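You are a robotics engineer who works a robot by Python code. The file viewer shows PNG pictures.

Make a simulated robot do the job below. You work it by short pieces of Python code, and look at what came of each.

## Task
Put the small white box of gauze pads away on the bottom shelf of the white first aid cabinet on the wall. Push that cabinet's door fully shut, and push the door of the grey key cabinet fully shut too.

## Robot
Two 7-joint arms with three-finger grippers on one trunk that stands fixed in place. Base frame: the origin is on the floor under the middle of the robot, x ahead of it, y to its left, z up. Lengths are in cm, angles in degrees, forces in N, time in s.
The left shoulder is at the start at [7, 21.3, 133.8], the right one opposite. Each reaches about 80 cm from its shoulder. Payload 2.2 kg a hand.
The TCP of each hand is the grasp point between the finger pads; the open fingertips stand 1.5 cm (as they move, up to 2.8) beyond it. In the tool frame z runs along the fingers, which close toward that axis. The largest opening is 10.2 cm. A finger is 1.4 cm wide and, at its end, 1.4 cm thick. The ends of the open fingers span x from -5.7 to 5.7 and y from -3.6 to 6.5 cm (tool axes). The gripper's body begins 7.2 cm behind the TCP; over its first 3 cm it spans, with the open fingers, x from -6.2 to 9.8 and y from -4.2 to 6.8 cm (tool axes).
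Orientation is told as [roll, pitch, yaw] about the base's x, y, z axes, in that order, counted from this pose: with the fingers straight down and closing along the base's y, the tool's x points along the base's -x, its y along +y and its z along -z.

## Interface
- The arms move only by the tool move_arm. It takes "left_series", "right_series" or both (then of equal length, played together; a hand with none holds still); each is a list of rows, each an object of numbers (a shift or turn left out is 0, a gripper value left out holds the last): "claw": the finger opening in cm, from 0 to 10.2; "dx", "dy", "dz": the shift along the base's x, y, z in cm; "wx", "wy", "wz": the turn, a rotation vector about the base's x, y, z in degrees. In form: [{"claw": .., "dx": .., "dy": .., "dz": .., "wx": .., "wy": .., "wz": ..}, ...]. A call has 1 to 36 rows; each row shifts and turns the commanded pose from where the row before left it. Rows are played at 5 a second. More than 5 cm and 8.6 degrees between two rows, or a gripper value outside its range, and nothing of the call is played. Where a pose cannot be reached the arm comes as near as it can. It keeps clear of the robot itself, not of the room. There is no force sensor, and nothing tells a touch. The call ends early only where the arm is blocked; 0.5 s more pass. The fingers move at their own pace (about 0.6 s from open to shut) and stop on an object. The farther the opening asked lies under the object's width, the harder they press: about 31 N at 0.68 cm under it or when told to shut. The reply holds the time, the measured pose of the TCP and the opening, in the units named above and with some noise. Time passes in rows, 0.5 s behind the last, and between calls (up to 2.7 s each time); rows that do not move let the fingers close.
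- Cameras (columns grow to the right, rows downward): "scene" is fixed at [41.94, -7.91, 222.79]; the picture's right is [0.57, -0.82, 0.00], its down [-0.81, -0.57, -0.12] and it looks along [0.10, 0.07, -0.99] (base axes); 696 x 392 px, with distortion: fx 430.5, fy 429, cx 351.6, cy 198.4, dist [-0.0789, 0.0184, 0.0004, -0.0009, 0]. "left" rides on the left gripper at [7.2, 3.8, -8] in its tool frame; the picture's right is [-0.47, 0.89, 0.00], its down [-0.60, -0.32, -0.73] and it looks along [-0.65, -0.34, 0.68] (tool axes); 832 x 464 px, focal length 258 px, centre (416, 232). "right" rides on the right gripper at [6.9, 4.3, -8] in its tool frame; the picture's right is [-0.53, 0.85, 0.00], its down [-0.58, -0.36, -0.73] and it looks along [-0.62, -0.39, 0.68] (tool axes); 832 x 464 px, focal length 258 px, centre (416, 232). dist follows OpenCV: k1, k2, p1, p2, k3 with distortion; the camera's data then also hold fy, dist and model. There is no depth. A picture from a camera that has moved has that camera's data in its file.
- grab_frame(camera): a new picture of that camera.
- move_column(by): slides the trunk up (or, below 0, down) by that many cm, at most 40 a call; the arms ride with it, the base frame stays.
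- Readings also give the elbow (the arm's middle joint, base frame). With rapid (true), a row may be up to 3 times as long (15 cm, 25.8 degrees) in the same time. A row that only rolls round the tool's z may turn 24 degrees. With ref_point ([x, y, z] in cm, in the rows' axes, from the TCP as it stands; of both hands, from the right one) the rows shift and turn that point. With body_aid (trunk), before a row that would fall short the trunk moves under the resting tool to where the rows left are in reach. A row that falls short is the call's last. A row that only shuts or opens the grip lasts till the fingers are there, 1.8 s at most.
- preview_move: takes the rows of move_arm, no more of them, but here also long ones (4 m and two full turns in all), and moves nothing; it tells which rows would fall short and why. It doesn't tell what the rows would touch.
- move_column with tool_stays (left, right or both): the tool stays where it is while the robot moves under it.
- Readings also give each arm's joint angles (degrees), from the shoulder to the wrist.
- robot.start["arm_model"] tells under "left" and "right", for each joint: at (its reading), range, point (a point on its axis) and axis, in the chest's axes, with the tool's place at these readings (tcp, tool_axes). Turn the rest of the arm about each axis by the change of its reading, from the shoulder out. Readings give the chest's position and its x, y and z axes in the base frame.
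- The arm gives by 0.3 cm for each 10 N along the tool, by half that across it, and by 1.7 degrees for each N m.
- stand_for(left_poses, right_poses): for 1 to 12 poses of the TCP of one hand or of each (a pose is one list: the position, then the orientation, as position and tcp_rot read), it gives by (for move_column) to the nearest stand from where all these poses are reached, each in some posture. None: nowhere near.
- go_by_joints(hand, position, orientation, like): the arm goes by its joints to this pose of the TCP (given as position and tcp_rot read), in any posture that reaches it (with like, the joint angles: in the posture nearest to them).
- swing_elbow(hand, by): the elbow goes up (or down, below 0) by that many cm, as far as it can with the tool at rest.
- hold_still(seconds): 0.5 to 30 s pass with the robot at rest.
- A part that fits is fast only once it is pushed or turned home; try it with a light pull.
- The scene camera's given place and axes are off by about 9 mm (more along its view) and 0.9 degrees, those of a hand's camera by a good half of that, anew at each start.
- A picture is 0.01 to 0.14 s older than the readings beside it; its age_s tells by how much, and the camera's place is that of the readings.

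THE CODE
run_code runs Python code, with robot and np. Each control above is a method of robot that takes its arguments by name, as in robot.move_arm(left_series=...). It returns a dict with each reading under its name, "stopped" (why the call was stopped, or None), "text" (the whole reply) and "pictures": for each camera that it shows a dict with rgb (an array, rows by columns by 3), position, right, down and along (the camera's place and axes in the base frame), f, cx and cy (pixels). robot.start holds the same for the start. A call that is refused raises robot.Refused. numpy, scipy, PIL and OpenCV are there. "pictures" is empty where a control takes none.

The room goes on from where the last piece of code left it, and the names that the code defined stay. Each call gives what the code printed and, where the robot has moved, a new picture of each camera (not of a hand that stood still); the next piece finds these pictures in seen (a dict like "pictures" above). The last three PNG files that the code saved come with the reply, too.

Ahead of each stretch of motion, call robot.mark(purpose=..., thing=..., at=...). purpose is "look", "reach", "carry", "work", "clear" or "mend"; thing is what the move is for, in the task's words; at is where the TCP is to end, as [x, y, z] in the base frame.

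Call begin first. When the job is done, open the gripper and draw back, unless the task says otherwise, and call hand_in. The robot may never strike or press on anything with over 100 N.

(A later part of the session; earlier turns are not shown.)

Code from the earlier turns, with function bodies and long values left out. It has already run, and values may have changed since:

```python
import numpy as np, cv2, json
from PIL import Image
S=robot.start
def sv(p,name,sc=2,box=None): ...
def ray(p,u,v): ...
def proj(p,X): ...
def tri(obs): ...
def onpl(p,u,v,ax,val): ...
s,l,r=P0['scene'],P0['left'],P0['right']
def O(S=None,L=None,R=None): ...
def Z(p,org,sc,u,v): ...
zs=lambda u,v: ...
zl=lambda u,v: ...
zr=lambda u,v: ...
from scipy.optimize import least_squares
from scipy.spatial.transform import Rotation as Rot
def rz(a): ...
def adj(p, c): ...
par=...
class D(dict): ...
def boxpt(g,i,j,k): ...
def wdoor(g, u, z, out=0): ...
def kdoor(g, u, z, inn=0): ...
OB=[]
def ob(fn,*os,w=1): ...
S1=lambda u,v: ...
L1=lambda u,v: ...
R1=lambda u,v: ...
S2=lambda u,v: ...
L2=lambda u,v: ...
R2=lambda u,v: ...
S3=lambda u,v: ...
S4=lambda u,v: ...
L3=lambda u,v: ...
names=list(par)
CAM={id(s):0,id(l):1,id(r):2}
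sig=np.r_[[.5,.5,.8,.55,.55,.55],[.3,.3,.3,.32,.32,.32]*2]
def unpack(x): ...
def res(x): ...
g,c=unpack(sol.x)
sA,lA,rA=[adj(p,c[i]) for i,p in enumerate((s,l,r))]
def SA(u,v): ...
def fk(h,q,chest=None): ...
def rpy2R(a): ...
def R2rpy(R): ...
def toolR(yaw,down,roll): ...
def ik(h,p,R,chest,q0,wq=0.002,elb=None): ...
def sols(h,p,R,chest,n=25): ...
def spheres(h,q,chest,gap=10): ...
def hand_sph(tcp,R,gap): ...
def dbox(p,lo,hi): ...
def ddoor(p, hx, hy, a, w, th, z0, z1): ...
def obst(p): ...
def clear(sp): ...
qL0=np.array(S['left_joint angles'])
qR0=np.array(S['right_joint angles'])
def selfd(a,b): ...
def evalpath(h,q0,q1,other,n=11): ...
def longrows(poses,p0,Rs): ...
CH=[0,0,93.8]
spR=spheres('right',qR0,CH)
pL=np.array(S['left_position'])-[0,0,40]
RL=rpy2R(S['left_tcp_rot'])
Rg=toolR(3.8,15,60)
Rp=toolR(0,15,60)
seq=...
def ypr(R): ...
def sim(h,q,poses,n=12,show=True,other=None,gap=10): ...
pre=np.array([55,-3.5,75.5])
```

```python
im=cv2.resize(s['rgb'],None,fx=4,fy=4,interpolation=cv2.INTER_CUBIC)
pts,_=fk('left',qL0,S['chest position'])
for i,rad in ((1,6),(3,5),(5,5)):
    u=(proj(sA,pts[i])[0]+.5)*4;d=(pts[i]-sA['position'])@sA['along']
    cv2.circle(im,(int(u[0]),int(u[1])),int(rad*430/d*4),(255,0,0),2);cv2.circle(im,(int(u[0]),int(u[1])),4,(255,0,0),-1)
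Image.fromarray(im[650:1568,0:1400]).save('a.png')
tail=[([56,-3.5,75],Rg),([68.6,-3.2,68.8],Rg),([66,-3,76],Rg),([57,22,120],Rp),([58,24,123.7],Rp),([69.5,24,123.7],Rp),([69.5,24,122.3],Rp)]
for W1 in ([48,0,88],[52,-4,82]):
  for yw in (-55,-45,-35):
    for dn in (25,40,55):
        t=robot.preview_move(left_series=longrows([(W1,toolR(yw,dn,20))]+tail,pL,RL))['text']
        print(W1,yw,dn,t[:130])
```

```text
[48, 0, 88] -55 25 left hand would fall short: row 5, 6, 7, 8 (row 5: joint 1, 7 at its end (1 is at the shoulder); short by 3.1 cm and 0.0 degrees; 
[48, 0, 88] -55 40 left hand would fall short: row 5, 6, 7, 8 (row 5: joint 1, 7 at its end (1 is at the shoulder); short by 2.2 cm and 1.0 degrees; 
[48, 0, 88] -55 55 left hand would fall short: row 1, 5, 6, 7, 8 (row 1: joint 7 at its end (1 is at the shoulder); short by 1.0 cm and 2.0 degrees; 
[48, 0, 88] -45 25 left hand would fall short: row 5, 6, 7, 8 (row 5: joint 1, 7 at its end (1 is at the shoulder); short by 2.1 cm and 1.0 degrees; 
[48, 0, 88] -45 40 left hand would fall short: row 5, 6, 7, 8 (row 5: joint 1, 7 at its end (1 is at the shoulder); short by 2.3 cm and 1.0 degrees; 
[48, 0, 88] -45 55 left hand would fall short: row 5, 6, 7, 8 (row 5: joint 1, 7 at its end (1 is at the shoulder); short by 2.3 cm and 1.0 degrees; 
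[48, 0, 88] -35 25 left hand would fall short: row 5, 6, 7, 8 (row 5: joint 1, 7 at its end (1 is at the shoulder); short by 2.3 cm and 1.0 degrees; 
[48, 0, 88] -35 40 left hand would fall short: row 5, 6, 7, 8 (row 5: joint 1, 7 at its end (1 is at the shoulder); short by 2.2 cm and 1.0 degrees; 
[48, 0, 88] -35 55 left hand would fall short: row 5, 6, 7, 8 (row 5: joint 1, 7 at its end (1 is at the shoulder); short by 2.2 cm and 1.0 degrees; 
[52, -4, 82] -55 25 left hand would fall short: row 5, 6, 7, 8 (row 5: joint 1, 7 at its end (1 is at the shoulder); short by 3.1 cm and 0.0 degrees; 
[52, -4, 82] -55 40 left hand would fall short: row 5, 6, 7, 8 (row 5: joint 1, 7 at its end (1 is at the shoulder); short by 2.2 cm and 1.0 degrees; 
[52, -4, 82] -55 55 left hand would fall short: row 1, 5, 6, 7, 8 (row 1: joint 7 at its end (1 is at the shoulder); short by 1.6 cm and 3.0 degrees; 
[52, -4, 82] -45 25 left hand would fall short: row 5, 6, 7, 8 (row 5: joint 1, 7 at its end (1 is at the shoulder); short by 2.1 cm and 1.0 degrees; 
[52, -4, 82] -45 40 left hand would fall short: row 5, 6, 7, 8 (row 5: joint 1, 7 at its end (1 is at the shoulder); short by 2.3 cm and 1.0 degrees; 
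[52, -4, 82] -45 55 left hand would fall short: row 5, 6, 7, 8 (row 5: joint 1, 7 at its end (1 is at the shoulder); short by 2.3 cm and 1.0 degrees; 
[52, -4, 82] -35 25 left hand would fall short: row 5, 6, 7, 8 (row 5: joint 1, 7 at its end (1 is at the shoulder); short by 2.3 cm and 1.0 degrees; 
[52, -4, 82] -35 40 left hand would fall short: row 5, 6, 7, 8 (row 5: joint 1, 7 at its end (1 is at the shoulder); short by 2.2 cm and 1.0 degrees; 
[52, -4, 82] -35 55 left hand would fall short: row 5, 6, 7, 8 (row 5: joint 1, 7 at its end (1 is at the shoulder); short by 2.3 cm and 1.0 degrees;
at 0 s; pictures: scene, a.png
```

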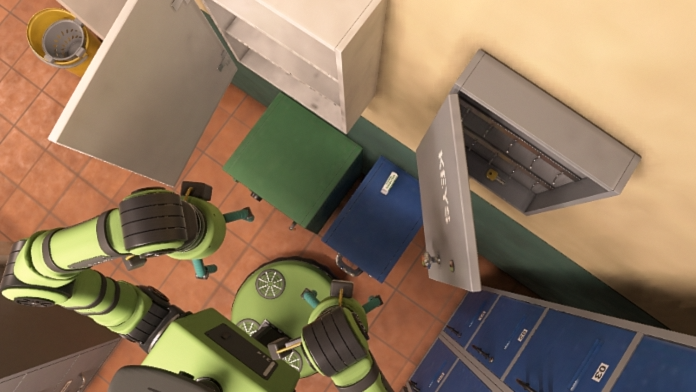

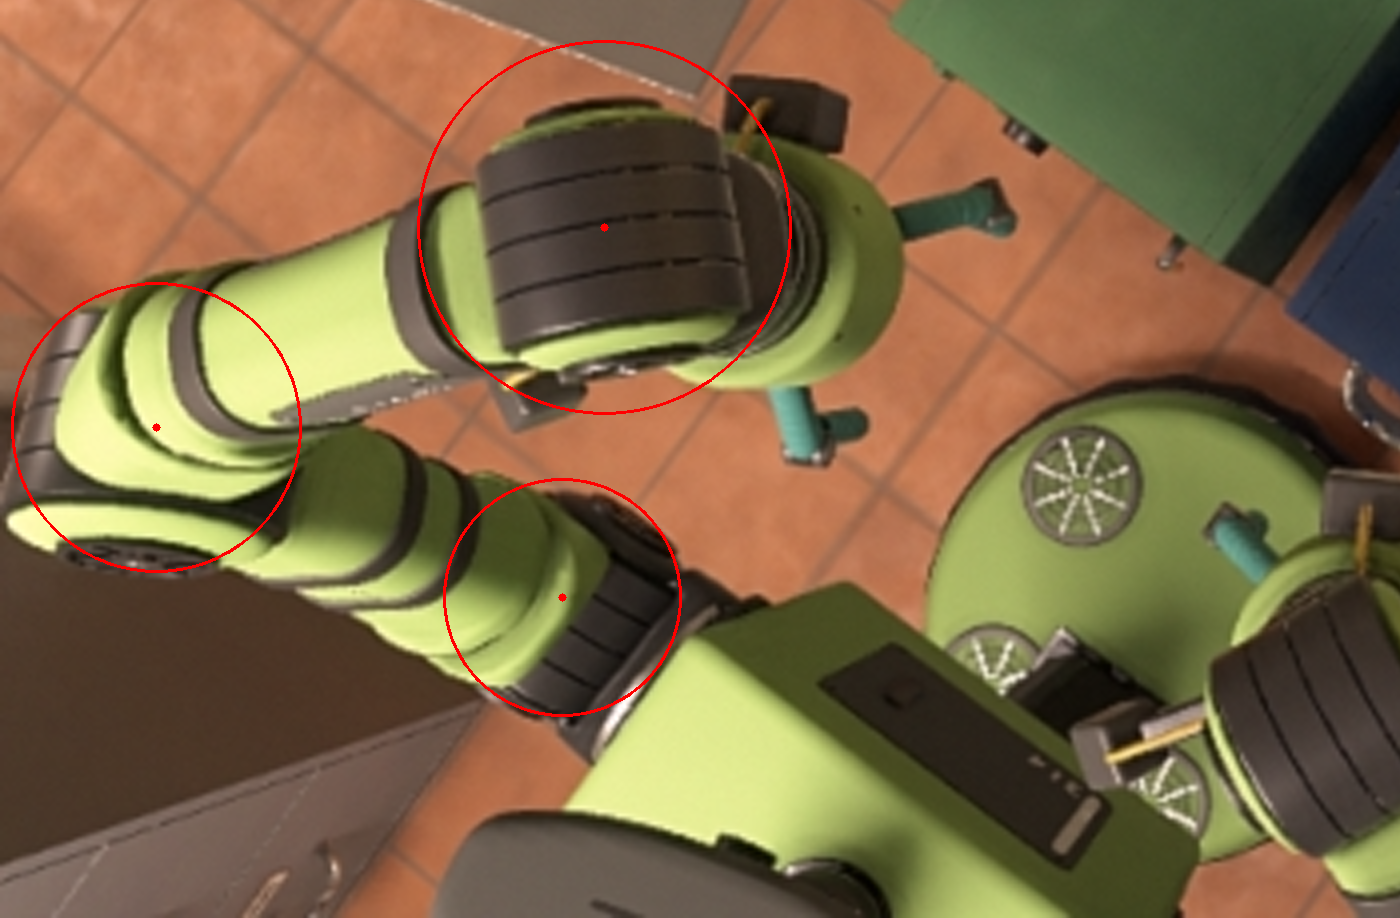

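```python
def show(o):
    for k in ('stopped','clock','left_position','left_tcp_rot','left_finger_gap','left_joint angles','left_elbow','right_position','right_tcp_rot','right_finger_gap','right_joint angles','right_elbow','chest position'):
        if k in o: print(k,o[k])
pre=np.array([57,-3.5,76.]);Rpre=toolR(0,15,60)
q1,er=ik('left',pre,Rpre,CH,np.array([50,5,-70,100,-20,-85,10.]),wq=1e-4,elb=np.array([30,22,75]));print(q1.round(0),er)
robot.mark(purpose='reach',thing='small white box of gauze pads',at=[68.6,-3.2,68.8])
o=robot.move_column(by=-40);show(o)
if o['stopped'] is None:
    try:
        o=robot.go_by_joints(hand='left',position=[float(x) for x in pre],orientation=[float(x) for x in R2rpy(Rpre)],like=[float(x) for x in q1]);print(o['text'])
    except robot.Refused as e: print('refused',e)
```

```text
[ 48.   8. -70. 104. -22. -87.  10.] 0.000521033281683946
stopped None
clock 5.3
left_position [32.6, 12.62, 115.5]
left_tcp_rot [0.1, 0.1, 0.0]
left_finger_gap 10.01
left_joint angles [169.3, 17.0, -127.9, 69.8, -20.9, 115.4, -137.6]
left_elbow [14.17, 28.08, 122.37]
right_position [33.06, -11.49, 110.46]
right_tcp_rot [0.2, 0.0, 0.0]
right_finger_gap 9.93
right_joint angles [149.8, 27.5, -96.4, 83.2, -37.0, 115.3, -114.6]
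right_elbow [21.15, -32.69, 117.66]
chest position [-0.11, -0.02, 93.67]
clock: 10.5
left_position: [56.97, -3.46, 76.07]
left_tcp_rot: [72.7, -29.1, -81.6]
left_finger_gap: 10.01
left_joint angles: [55.7, 10.4, -77.8, 104.0, -16.6, -89.6, 17.7]
left_elbow: [32.28, 24.23, 77.29]
right_position: [33.1, -11.4, 110.36]
right_tcp_rot: [0.2, 0.0, 0.0]
right_finger_gap: 9.93
right_joint angles: [149.6, 27.5, -96.1, 83.5, -37.2, 115.2, -114.4]
right_elbow: [21.57, -32.62, 117.65]
trunk travel left (down, up): [-47.5, 46.5]
chest position: [-0.11, -0.02, 93.71]
chest axes: [[1.0, 0.0, 0.0], [0.0, 1.0, 0.0], [0.0, 0.0, 1.0]]
at 11 s; pictures: scene, right, left
```

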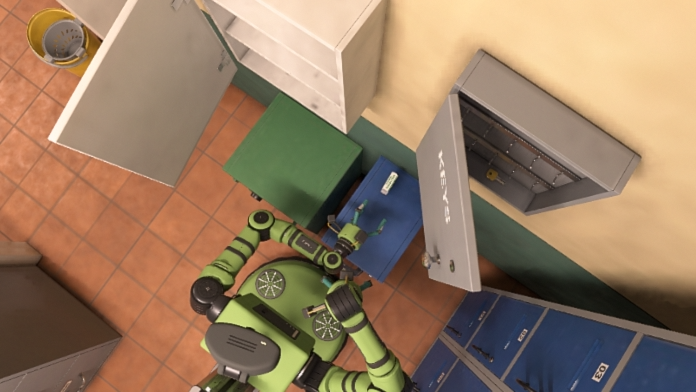

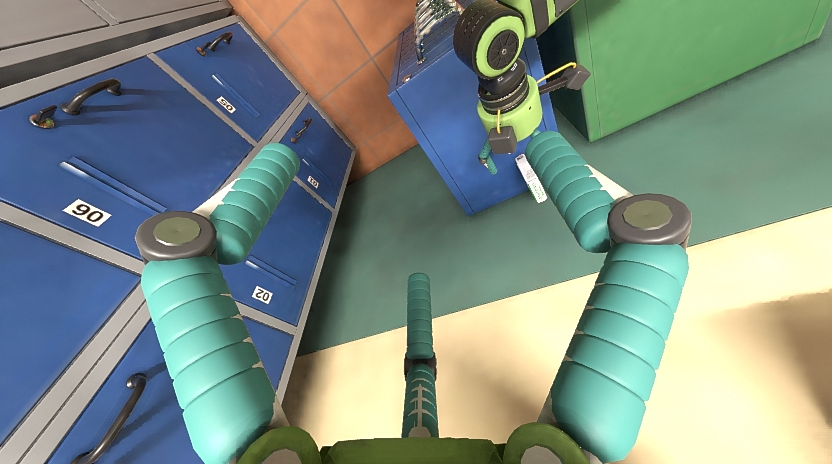

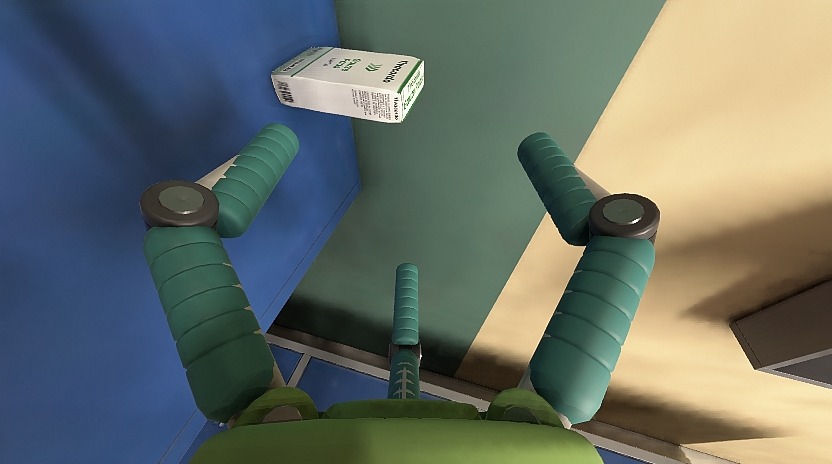

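```python
P1=dict(seen);s1,l1,r1=P1['scene'],P1['left'],P1['right']
print({k:v for k,v in l1.items() if k!='rgb'})
sv(l1,'l.png',8,(260,30,440,140))
sv(r1,'r.png',8,(440,110,620,230))
```

```text
{'position': array([49.29,  4.68, 77.75]), 'right': array([0.2609, 0.0437, 0.9643]), 'down': array([-0.7005, -0.6788,  0.2202]), 'along': array([ 0.6642, -0.7331, -0.1465]), 'f': 257.7, 'cx': 416.0, 'cy': 232.0, 'age_s': 0.043}
at 11 s; pictures: l.png, r.png
```

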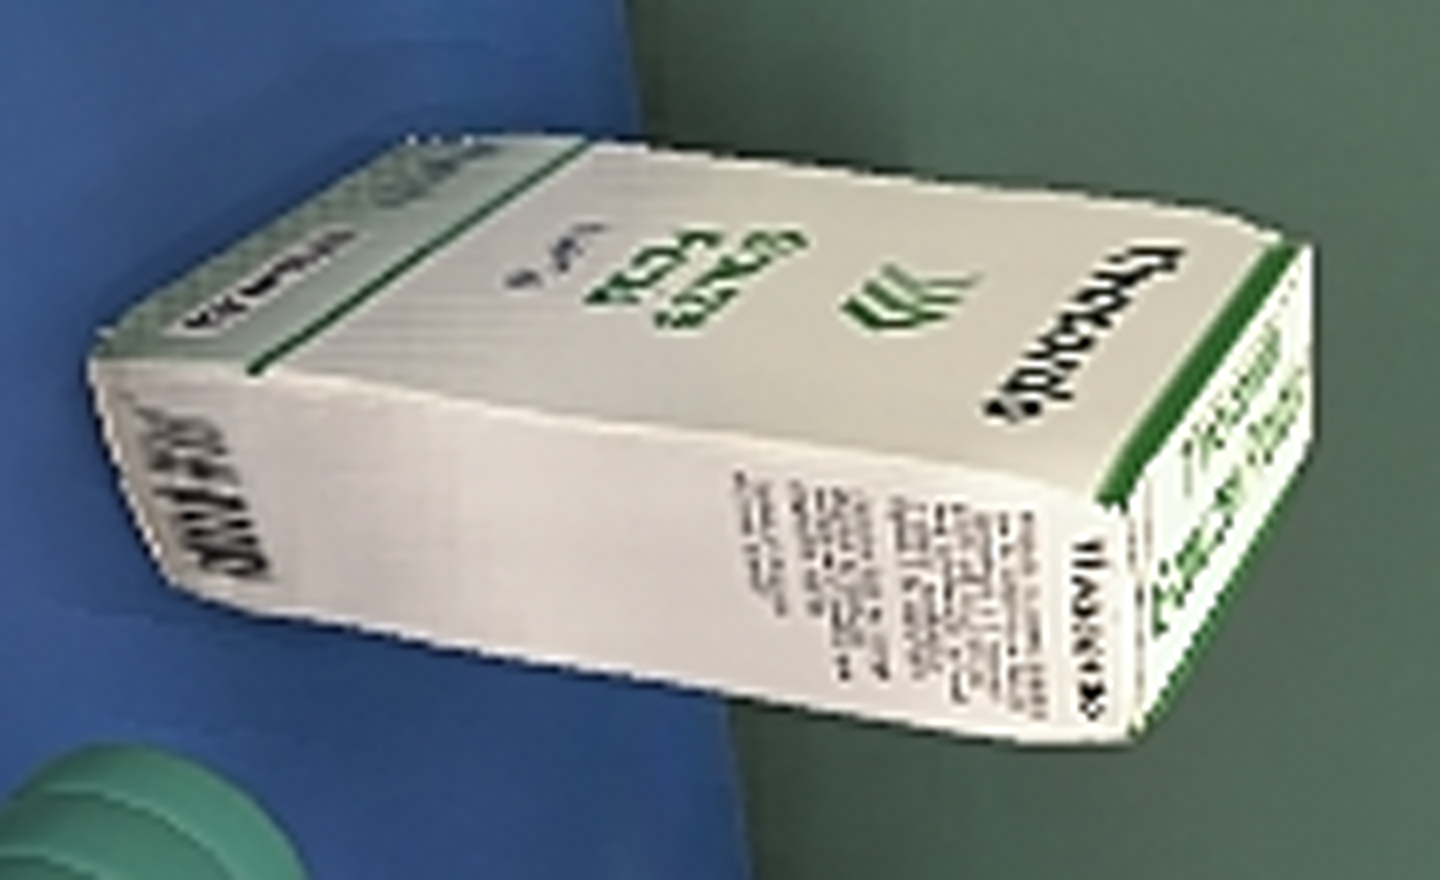

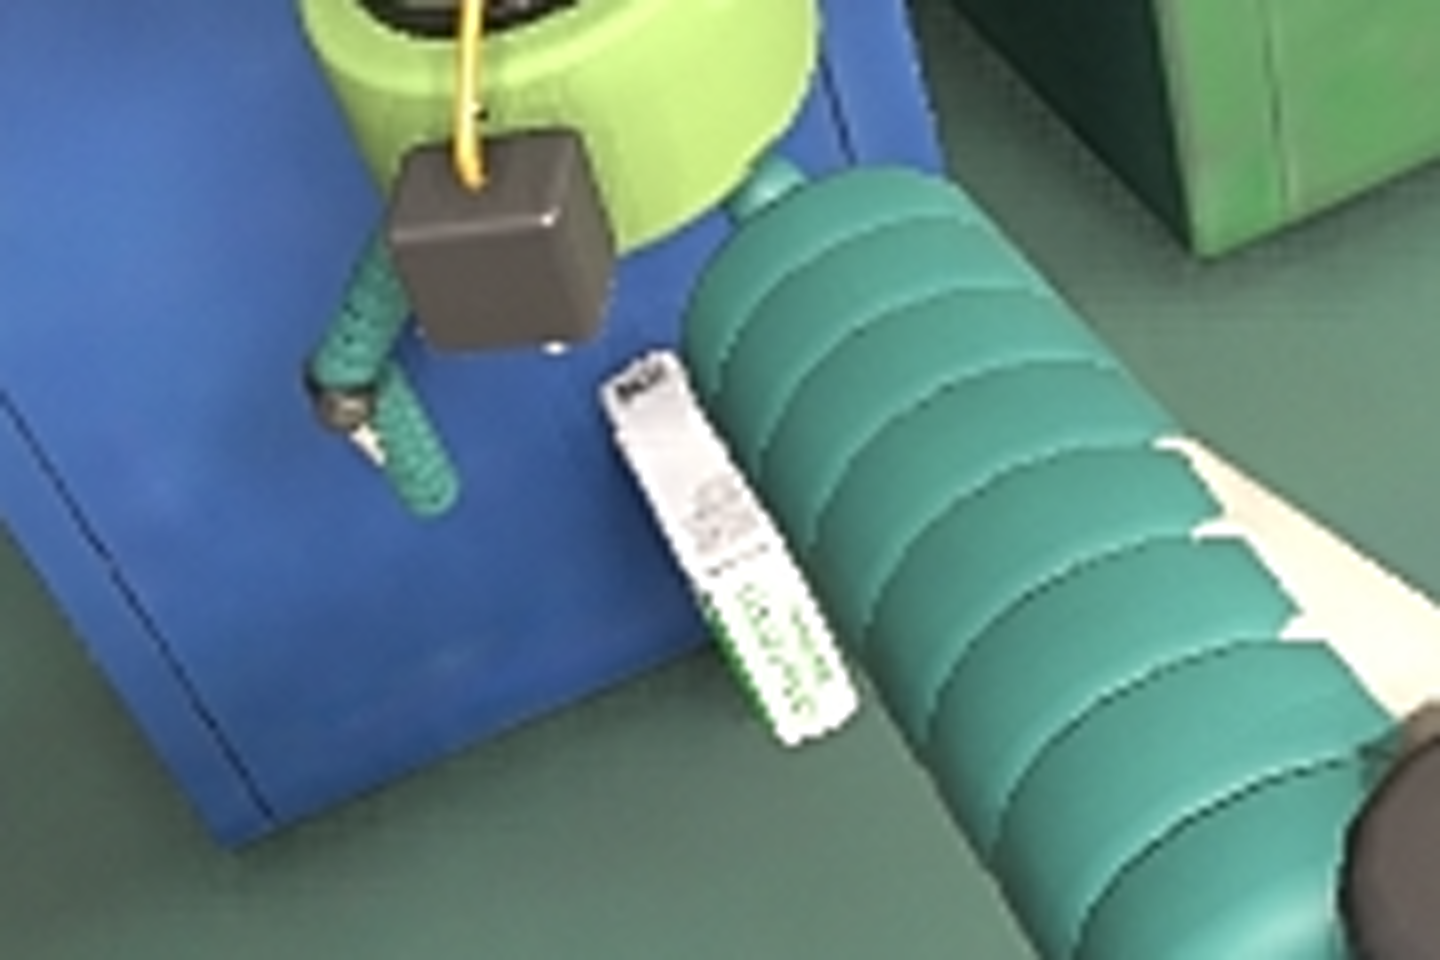

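```python
CAM[id(l1)]=1;CAM[id(r1)]=2;CAM[id(s1)]=0
A=lambda u,v:Z(l1,(260,30),8,u,v);B=lambda u,v:Z(r1,(440,110),8,u,v)
for ijk,os in {(-1,1,0):[A(88,358),B(668,348)],(-1,-1,0):[A(170,585),B(600,380)],(1,1,0):[A(405,140)],(-1,1,1):[A(1125,505),B(785,558)],(-1,-1,1):[A(1140,738),B(712,592)],(1,1,1):[A(1308,243),B(862,708)],(1,-1,1):[A(1315,440),B(790,748)]}.items():
    ob(lambda g,ijk=ijk:boxpt(g,*ijk),*os)
ob(lambda g:[g.bf,g.br,g.bz],B(228,853),(l1,360,186));ob(lambda g:[g.gf,g.gr,g.gz],B(1203,263));ob(lambda g:[g.bn,g.br,g.bz],(r1,388,94))
ob(lambda g:[g.wall,g.kr,g.kb],(l1,731,321));ob(lambda g:[g.kx,g.kr,g.kb],(l1,755,369))
def fit(g0,c0):
    global names
    pics=[]
    for o_ in OB:
        if CAM[id(o_[1])]>0 and not any(o_[1] is p for p in pics): pics.append(o_[1])
    idx={id(p):i for i,p in enumerate(pics)};n=len(names)
    xs=np.r_[[g0.get(k,par[k]) for k in names],c0.ravel(),np.zeros(6*len(pics))]
    def res(x):
        g=D(zip(names,x[:n]));c=x[n:n+18].reshape(3,6);e=x[n+18:].reshape(-1,6);R=rz(g.psi);out=[];cache={}
        for fn,p,u,v,w in OB:
            if id(p) not in cache: cache[id(p)]=adj(p,c[CAM[id(p)]]+(e[idx[id(p)]] if id(p) in idx else 0))
            out+=list((proj(cache[id(p)],R@np.array(fn(g),float))[0]-[u,v])*w/.6)
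        out+=list(c.ravel()/sig)+list((e/[.06,.06,.06,.1,.1,.1]).ravel())+list((x[:n]-xs[:n])/50)
        out+=[(g.wdw-(g.wl-g.wr))/.5,(g.kw-(g.kl-g.kr))/.5]
        return np.array(out)
    so=least_squares(res,xs,loss='soft_l1',max_nfev=30);g=D(zip(names,so.x[:n]));c=so.x[n:n+18].reshape(3,6)
    sd=np.sqrt(np.diag(np.linalg.inv(so.jac.T@so.jac)))
    print(', '.join('%s %.2f(%.2f)'%(k,g[k],sd[i]) for i,k in enumerate(names)));print(c.round(2))
    rr=res(so.x)[:2*len(OB)].reshape(-1,2)*.6
    print(np.sqrt((rr**2).mean()),[(i,rr[i].round(1)) for i in range(len(OB)) if np.abs(rr[i]).max()>1.3])
    return g,c
g,c=fit(g,c)
print(rz(g.psi)@boxpt(g,0,0,0),g.psi+g.ca)
```

```text
psi -0.09(0.22), wall 80.04(0.23), wx 67.26(0.23), wr 11.98(0.31), wl 48.05(0.38), wb 115.09(0.29), wt 160.32(0.32), t 1.40(0.11), ts 1.12(0.06), s1 131.14(0.24), s2 146.17(0.20), s0 116.16(0.29), wback 78.26(0.30), wda 80.55(0.36), wdw 35.71(0.25), whx 65.26(0.29), why 46.32(0.38), wdt 1.67(0.20), kx 72.93(0.21), kl -5.38(0.30), kr -35.22(0.31), kb 125.43(0.20), kt 161.05(0.20), kda 50.13(0.19), kw 29.61(0.12), khx 70.86(0.20), khy -5.45(0.30), kdt 1.37(0.09), bz 61.77(0.33), bn 40.06(0.22), bf 79.70(0.27), bl 5.46(0.35), br -21.81(0.39), gz 55.00(0.59), gn 40.46(0.35), gf 79.43(0.33), gl 55.42(0.43), gr 13.97(0.36), cx 71.42(0.21), cy -3.21(0.32), ca 4.27(0.50), cl 6.72(0.11), cw 2.14(0.05), ch 10.65(0.14), ly -50.00(50.00), lx 70.00(50.00), sx 67.93(0.24)
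[[ 0.17 -0.94 -0.56  0.22 -0.28 -0.08]
 [ 0.51  0.31 -0.04 -0.62 -0.21  0.29]
 [ 0.14  0.04  0.28  0.13  0.    0.44]]
0.5999625459969051 [(20, array([2.2, 2.1])), (23, array([ 2., -0.])), (87, array([ 2.9, -0.7])), (96, array([ 1. , -1.6])), (99, array([1.3, 1.6])), (100, array([-1.4,  1.8]))]
[71.41481423 -3.32346232 61.76863618] 4.180108986889607
at 11 s; pictures: none, as the robot has not moved
```

```python
def mos(p,cs,h=45,sc=6):
    t=[cv2.resize(p['rgb'][v-h:v+h,u-h:u+h],None,fx=sc,fy=sc,interpolation=cv2.INTER_CUBIC) for u,v in cs]
    while len(t)<6:t.append(np.zeros_like(t[0]))
    return np.vstack([np.hstack(t[:3]),np.hstack(t[3:])])
csL=[(180,200),(624,210),(405,350),(280,140),(535,150),(406,275)]
csR=[(177,232),(647,216),(421,365),(280,160),(545,148),(418,285)]
Image.fromarray(mos(l,csL)).save('l.png');Image.fromarray(mos(r,csR)).save('r.png')
```

```text
at 11 s; pictures: l.png, r.png
```

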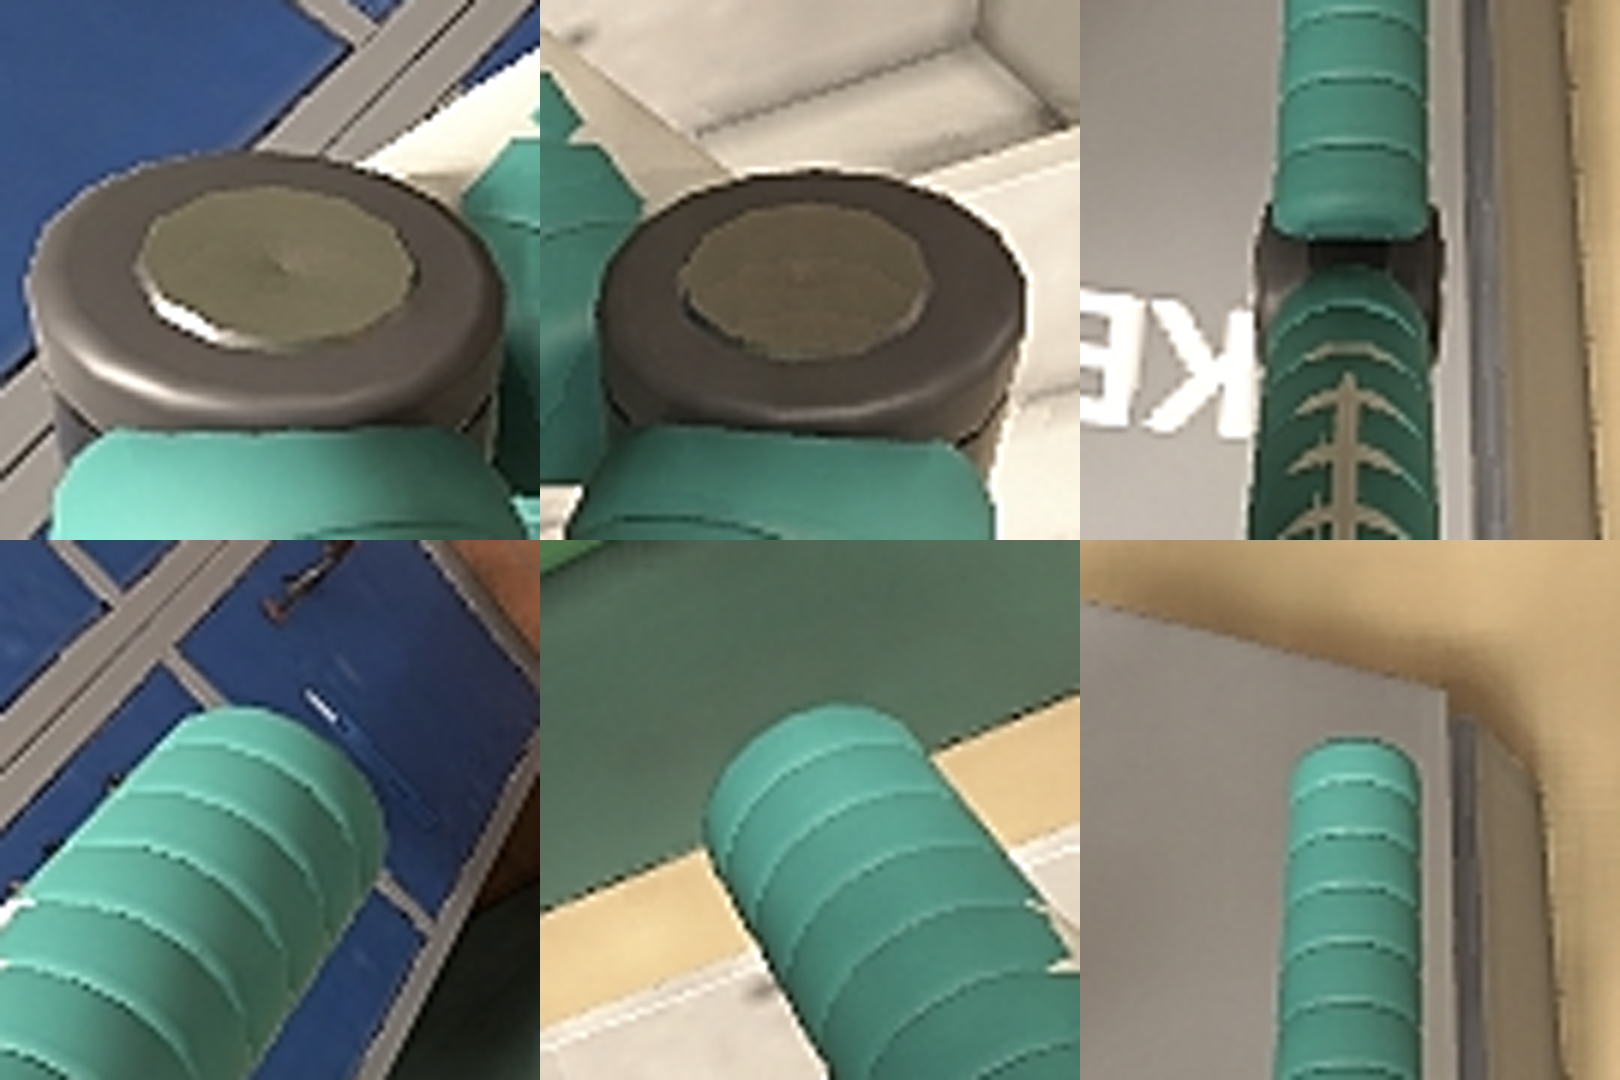

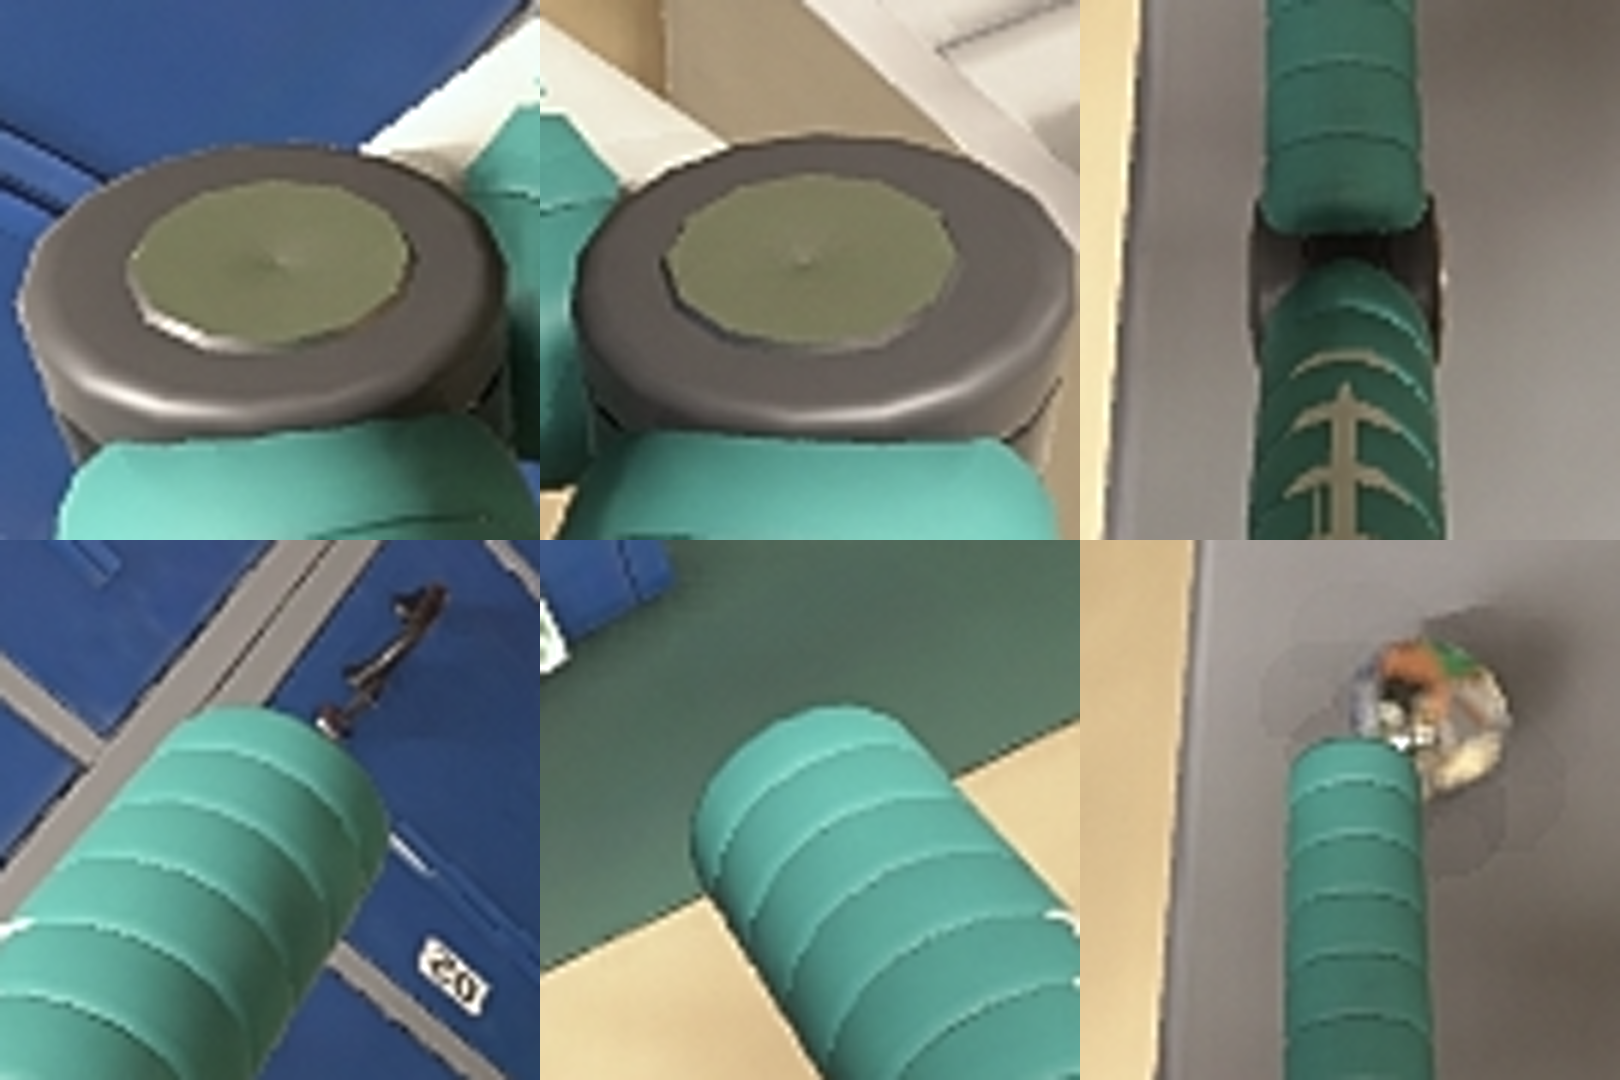

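```python
par.update(kr_=7.0,kz_=-3.5,ko_=.8,tr_=5.8,tz_=1.1);names=list(par)
def fpt(g,h,a,rad,z,off=0):
    e=np.array([np.cos(np.radians(a)),np.sin(np.radians(a)),0]);t=np.array([-e[1],e[0],0])
    X=np.array(S[h+'_position'])+rpy2R(S[h+'_tcp_rot'])@(e*rad+t*off+[0,0,z]);return rz(-g.psi)@X
for h,p,cs,uv in (('left',l,csL,[(280,268),(263,272),(270,282),(290,268),(270,263),(275,235)]),('right',r,csR,[(273,262),(263,260),(267,280),(292,268),(262,268),(275,235)])):
    zz=[Z(p,(cs[i][0]-45,cs[i][1]-45),6,*uv[i]) for i in range(6)]
    ob(lambda g,h=h:fpt(g,h,330,g.kr_,g.kz_,g.ko_),zz[0],w=.6);ob(lambda g,h=h:fpt(g,h,90,g.kr_,g.kz_,-g.ko_),zz[1],w=.6);ob(lambda g,h=h:fpt(g,h,210,g.kr_,g.kz_),zz[2],w=.4)
    for i,a in ((3,330),(4,90),(5,210)): ob(lambda g,h=h,a=a:fpt(g,h,a,g.tr_,g.tz_),zz[i],w=.3)
ob(lambda g:fpt(g,'right',330,g.kr_,g.kz_,g.ko_),L3(133,328),w=.5)
g,c=fit(g,c)
print(rz(g.psi)@boxpt(g,0,0,0),g.psi+g.ca)
```

```text
psi 0.07(0.15), wall 79.98(0.21), wx 67.21(0.22), wr 11.74(0.22), wl 47.79(0.29), wb 115.04(0.28), wt 160.26(0.32), t 1.37(0.10), ts 1.12(0.06), s1 131.07(0.23), s2 146.09(0.19), s0 116.09(0.27), wback 78.21(0.28), wda 80.51(0.36), wdw 35.66(0.24), whx 65.20(0.28), why 46.08(0.30), wdt 1.67(0.20), kx 72.87(0.19), kl -5.59(0.22), kr -35.42(0.23), kb 125.39(0.19), kt 160.96(0.18), kda 50.14(0.19), kw 29.59(0.11), khx 70.80(0.18), khy -5.66(0.21), kdt 1.37(0.09), bz 61.59(0.22), bn 40.03(0.21), bf 79.70(0.24), bl 5.24(0.27), br -22.07(0.27), gz 54.69(0.53), gn 40.45(0.34), gf 79.47(0.32), gl 55.27(0.40), gr 13.77(0.29), cx 71.43(0.19), cy -3.44(0.23), ca 4.23(0.50), cl 6.73(0.11), cw 2.13(0.05), ch 10.63(0.13), ly -50.00(50.00), lx 70.00(50.00), sx 67.89(0.22), kr_ 6.29(0.14), kz_ -3.79(0.17), ko_ 0.89(0.10), tr_ 5.58(0.13), tz_ 0.95(0.21)
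[[ 0.21 -0.87 -0.44  0.23 -0.28 -0.23]
 [ 0.27  0.29  0.04 -0.58 -0.06  0.19]
 [ 0.11  0.06  0.39  0.16  0.04  0.3 ]]
0.5800899719284658 [(20, array([2.3, 2.2])), (23, array([2.2, 0. ])), (87, array([ 3. , -0.9])), (96, array([ 1. , -1.5])), (99, array([1.3, 1.7])), (100, array([-1.4,  2. ]))]
[71.43151666 -3.35093355 61.58606676] 4.30363612137508
at 11 s; pictures: none, as the robot has not moved
```

```python
from scipy.interpolate import PchipInterpolator
LAST=o
def cur(h): return np.array(LAST[h+'_position'],float),rpy2R(LAST[h+'_tcp_rot'])
def plan(h,wps,ns,ease=True,start=None):
    # wps: (pos,R,claw); ns: rows per leg; smooth curve through the waypoints
    p0,Rs=cur(h) if start is None else start
    c0=CLAW[h];T=np.r_[0,np.cumsum(ns)]
    Y=[np.r_[p0,0,0,0,c0]];Rm=Rs
    for P,Rq,cl in wps:
        Y.append(np.r_[P,Rot.from_matrix(Rq@Rm.T).as_rotvec(),Y[-1][-1] if cl is None else cl])
    Y=np.array(Y)
    if ease: f=PchipInterpolator(np.r_[-1,T,T[-1]+1],np.vstack([Y[0],Y,Y[-1]]))
    else: f=PchipInterpolator(T,Y)
    V=f(np.arange(T[-1]+1));Rl=[Rot.from_rotvec(v[3:6]).as_matrix()@Rm for v in V];rows=[]
    for i in range(1,len(V)):
        d=V[i,:3]-V[i-1,:3];w=Rot.from_matrix(Rl[i]@Rl[i-1].T).as_rotvec(degrees=True)
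        row=dict(dx=d[0],dy=d[1],dz=d[2],wx=w[0],wy=w[1],wz=w[2])
        if abs(V[i,6]-V[i-1,6])>1e-6: row['claw']=float(np.clip(V[i,6],0,10.2))
        rows.append({k:round(float(v),4) for k,v in row.items()})
    print('rows',len(rows),'max step',round(max(np.linalg.norm([r_['dx'],r_['dy'],r_['dz']]) for r_ in rows),2),round(max(np.linalg.norm([r_['wx'],r_['wy'],r_['wz']]) for r_ in rows),2))
    return rows,[(V[i,:3],Rl[i],V[i,6]) for i in range(len(V))]
CLAW={'left':10.0,'right':9.9}
def go(h,rows,**kw):
    global LAST
    o=robot.move_arm(**{h+'_series':rows},**kw);LAST=o
    for r_ in rows:
        if 'claw' in r_: CLAW[h]=r_['claw']
    print(o['text']);return o
BC=np.array([71.43,-3.35,61.6]);BY=4.3;Rg=toolR(BY,15,60)
bp=lambda a,b,z:BC+rz(BY)@np.array([a,b,z])
rows,path=plan('left',[(bp(-8.5,1.0,8.3),Rg,7.0),(bp(-1.65,0.95,5.8),Rg,7.0)],[5,6])
for P,Rq,cl in path[::2]: print(P.round(1),round(cl,1),[round(min(x[1][2]-x[2] for x in hand_sph(P,Rq,cl))-61.6,1)])
t=robot.preview_move(left_series=rows)['text'];print(t)
if t.startswith('every row'): o=go('left',rows)
```

```text
rows 11 max step 2.23 1.32
[57.  -3.5 76.1] 10.0 [np.float64(8.5)]
[58.5 -3.3 74.2] 8.9 [np.float64(7.0)]
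[61.5 -3.1 70.9] 7.3 [np.float64(4.3)]
[64.2 -2.9 69.3] 7.0 [np.float64(2.8)]
[67.2 -2.7 68.2] 7.0 [np.float64(1.7)]
[69.4 -2.5 67.5] 7.0 [np.float64(1.0)]
every row is in reach
clock: 13.1
left_position: [69.72, -2.54, 67.3]
left_tcp_rot: [73.1, -28.9, -77.0]
left_finger_gap: 6.77
left_joint angles: [57.8, -1.3, -79.1, 57.8, -20.7, -61.8, 31.1]
left_elbow: [33.03, 17.77, 78.54]
right_position: [33.1, -11.4, 110.36]
right_tcp_rot: [0.1, 0.0, 0.0]
right_finger_gap: 9.93
right_joint angles: [149.6, 27.6, -96.1, 83.5, -37.2, 115.2, -114.4]
right_elbow: [21.57, -32.62, 117.65]
left joints allow a turn about the tool's z of: [240.0, -160.0]
trunk travel left (down, up): [-47.5, 46.5]
chest position: [-0.11, -0.02, 93.72]
chest axes: [[1.0, 0.0, 0.0], [0.0, 1.0, 0.0], [0.0, 0.0, 1.0]]
at 13 s; pictures: scene, left
```

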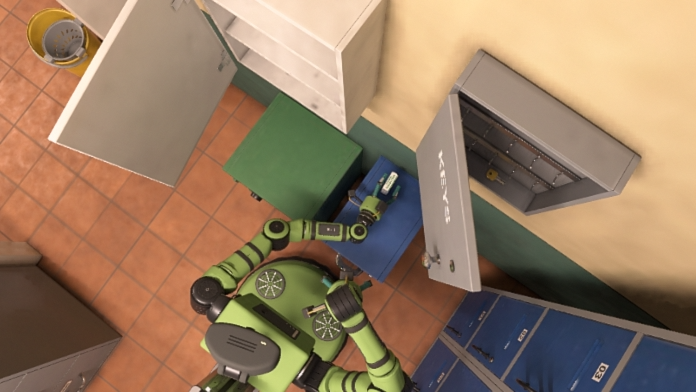

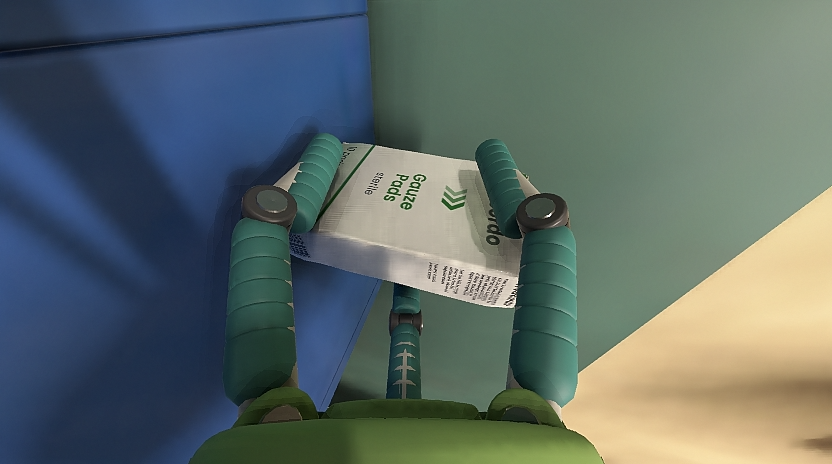

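```python
l2=seen['left'];s2=seen['scene']
def overlay(p,segs,name,sc=3,box=None):
    im=cv2.resize(p['rgb'],None,fx=sc,fy=sc,interpolation=cv2.INTER_CUBIC)
    for a,b in segs:
        X=np.linspace(a,b,30);X=X[(X-p['position'])@p['along']>1]
        if len(X)<2: continue
        U=((proj(p,X)+.5)*sc).round().astype(np.int32);cv2.polylines(im,[U],False,(255,0,0),1)
    if box is not None: im=im[box[1]*sc:box[3]*sc,box[0]*sc:box[2]*sc]
    Image.fromarray(im).save(name)
def boxsegs(f):
    sg=[]
    for j in (-1,1):
        for k in (0,1): sg.append((f(-1,j,k),f(1,j,k)));sg.append((f(j,-1,k),f(j,1,k)))
        for i in (-1,1): sg.append((f(i,j,0),f(i,j,1)))
    return sg
overlay(adj(l2,c[1]),boxsegs(lambda i,j,k:bp(i*3.45,j*1.15,k*10.65)),'l.png',4,(220,100,600,360))
sv(s2,'s.png',12,(340,155,430,245))
```

```text
at 13 s; pictures: l.png, s.png
```

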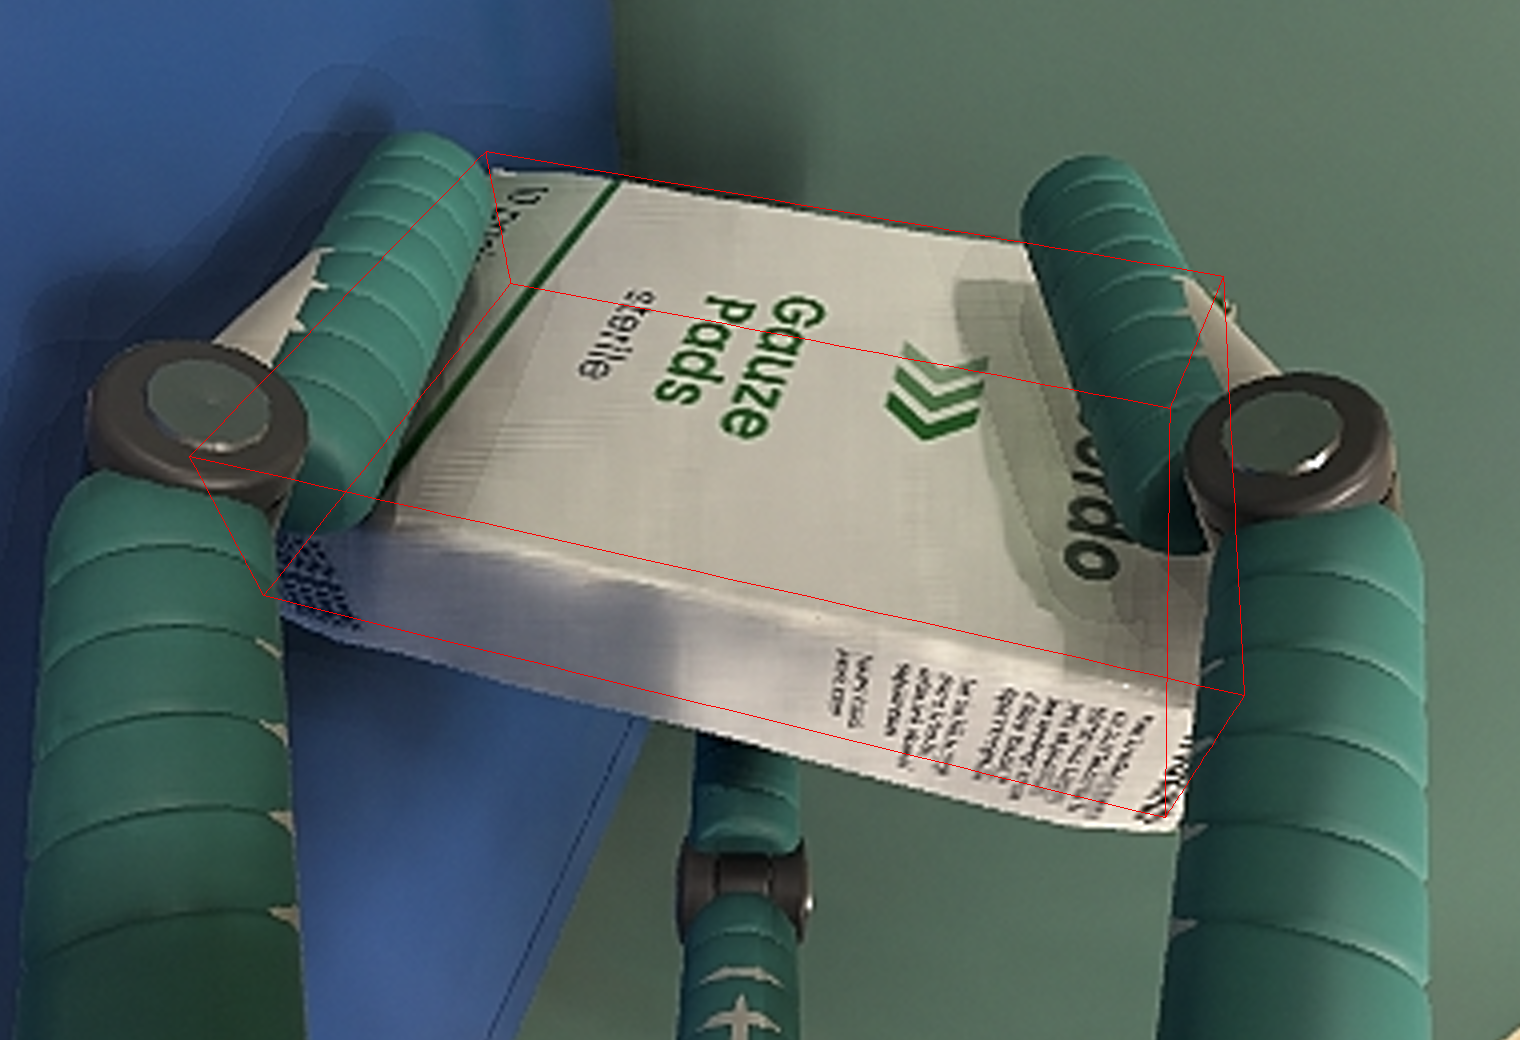

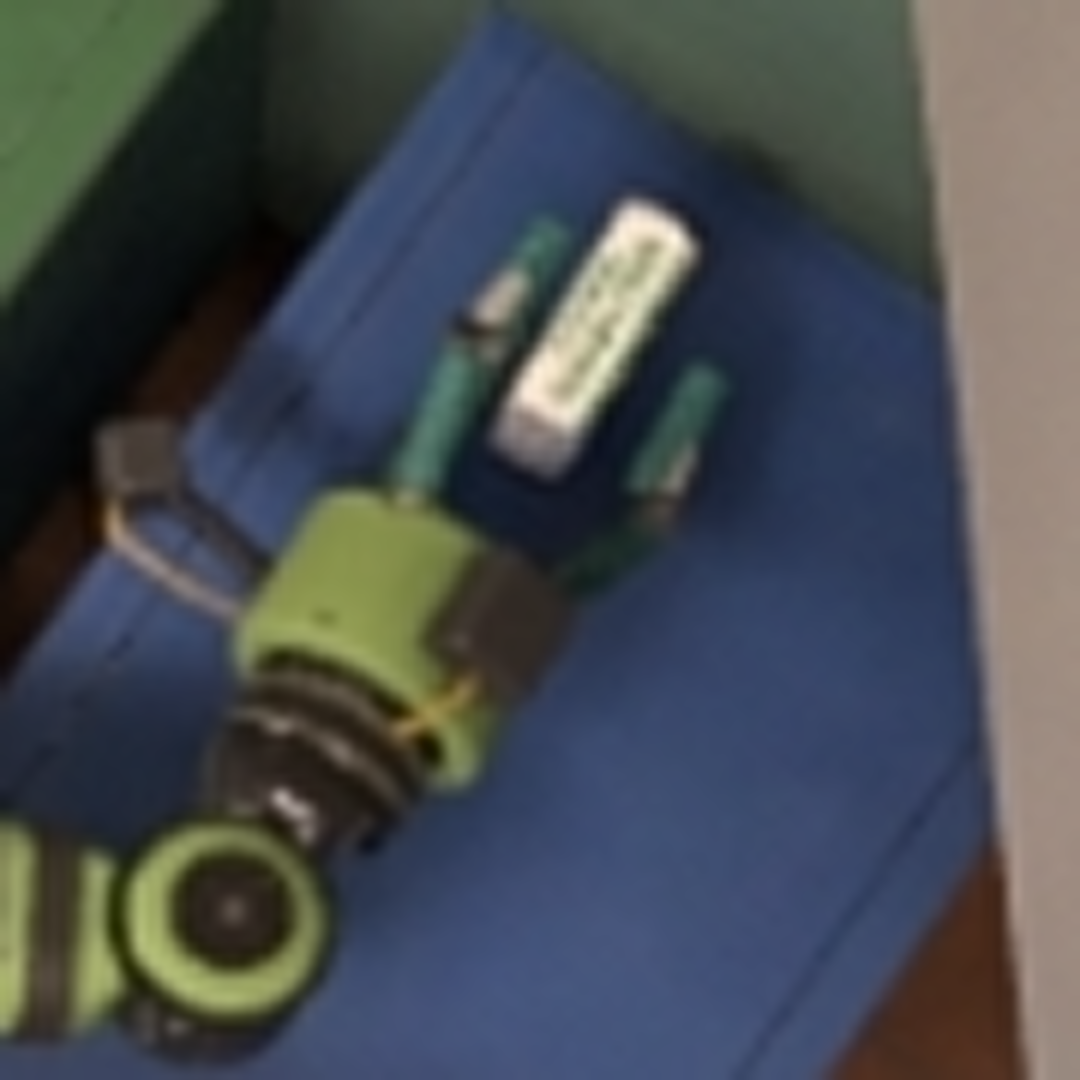

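```python
rows=[dict(dy=-.2,claw=5.6),dict(dy=-.2,claw=4.4),dict(dy=-.05,claw=3.5),dict(claw=2.8)]
o=go('left',rows)
```

```text
clock: 14.7
left_position: [69.83, -3.04, 67.44]
left_tcp_rot: [73.1, -28.8, -77.2]
left_finger_gap: 3.43
left_joint angles: [57.9, -2.3, -79.0, 56.6, -20.8, -61.6, 31.2]
left_elbow: [32.61, 17.41, 78.45]
right_position: [33.1, -11.4, 110.36]
right_tcp_rot: [0.2, 0.0, 0.0]
right_finger_gap: 9.93
right_joint angles: [149.6, 27.6, -96.1, 83.5, -37.2, 115.2, -114.4]
right_elbow: [21.57, -32.62, 117.65]
left joints allow a turn about the tool's z of: [240.0, -160.0]
trunk travel left (down, up): [-47.5, 46.5]
chest position: [-0.11, -0.02, 93.72]
chest axes: [[1.0, 0.0, 0.0], [0.0, 1.0, 0.0], [0.0, 0.0, 1.0]]
at 15 s; pictures: scene, left
```

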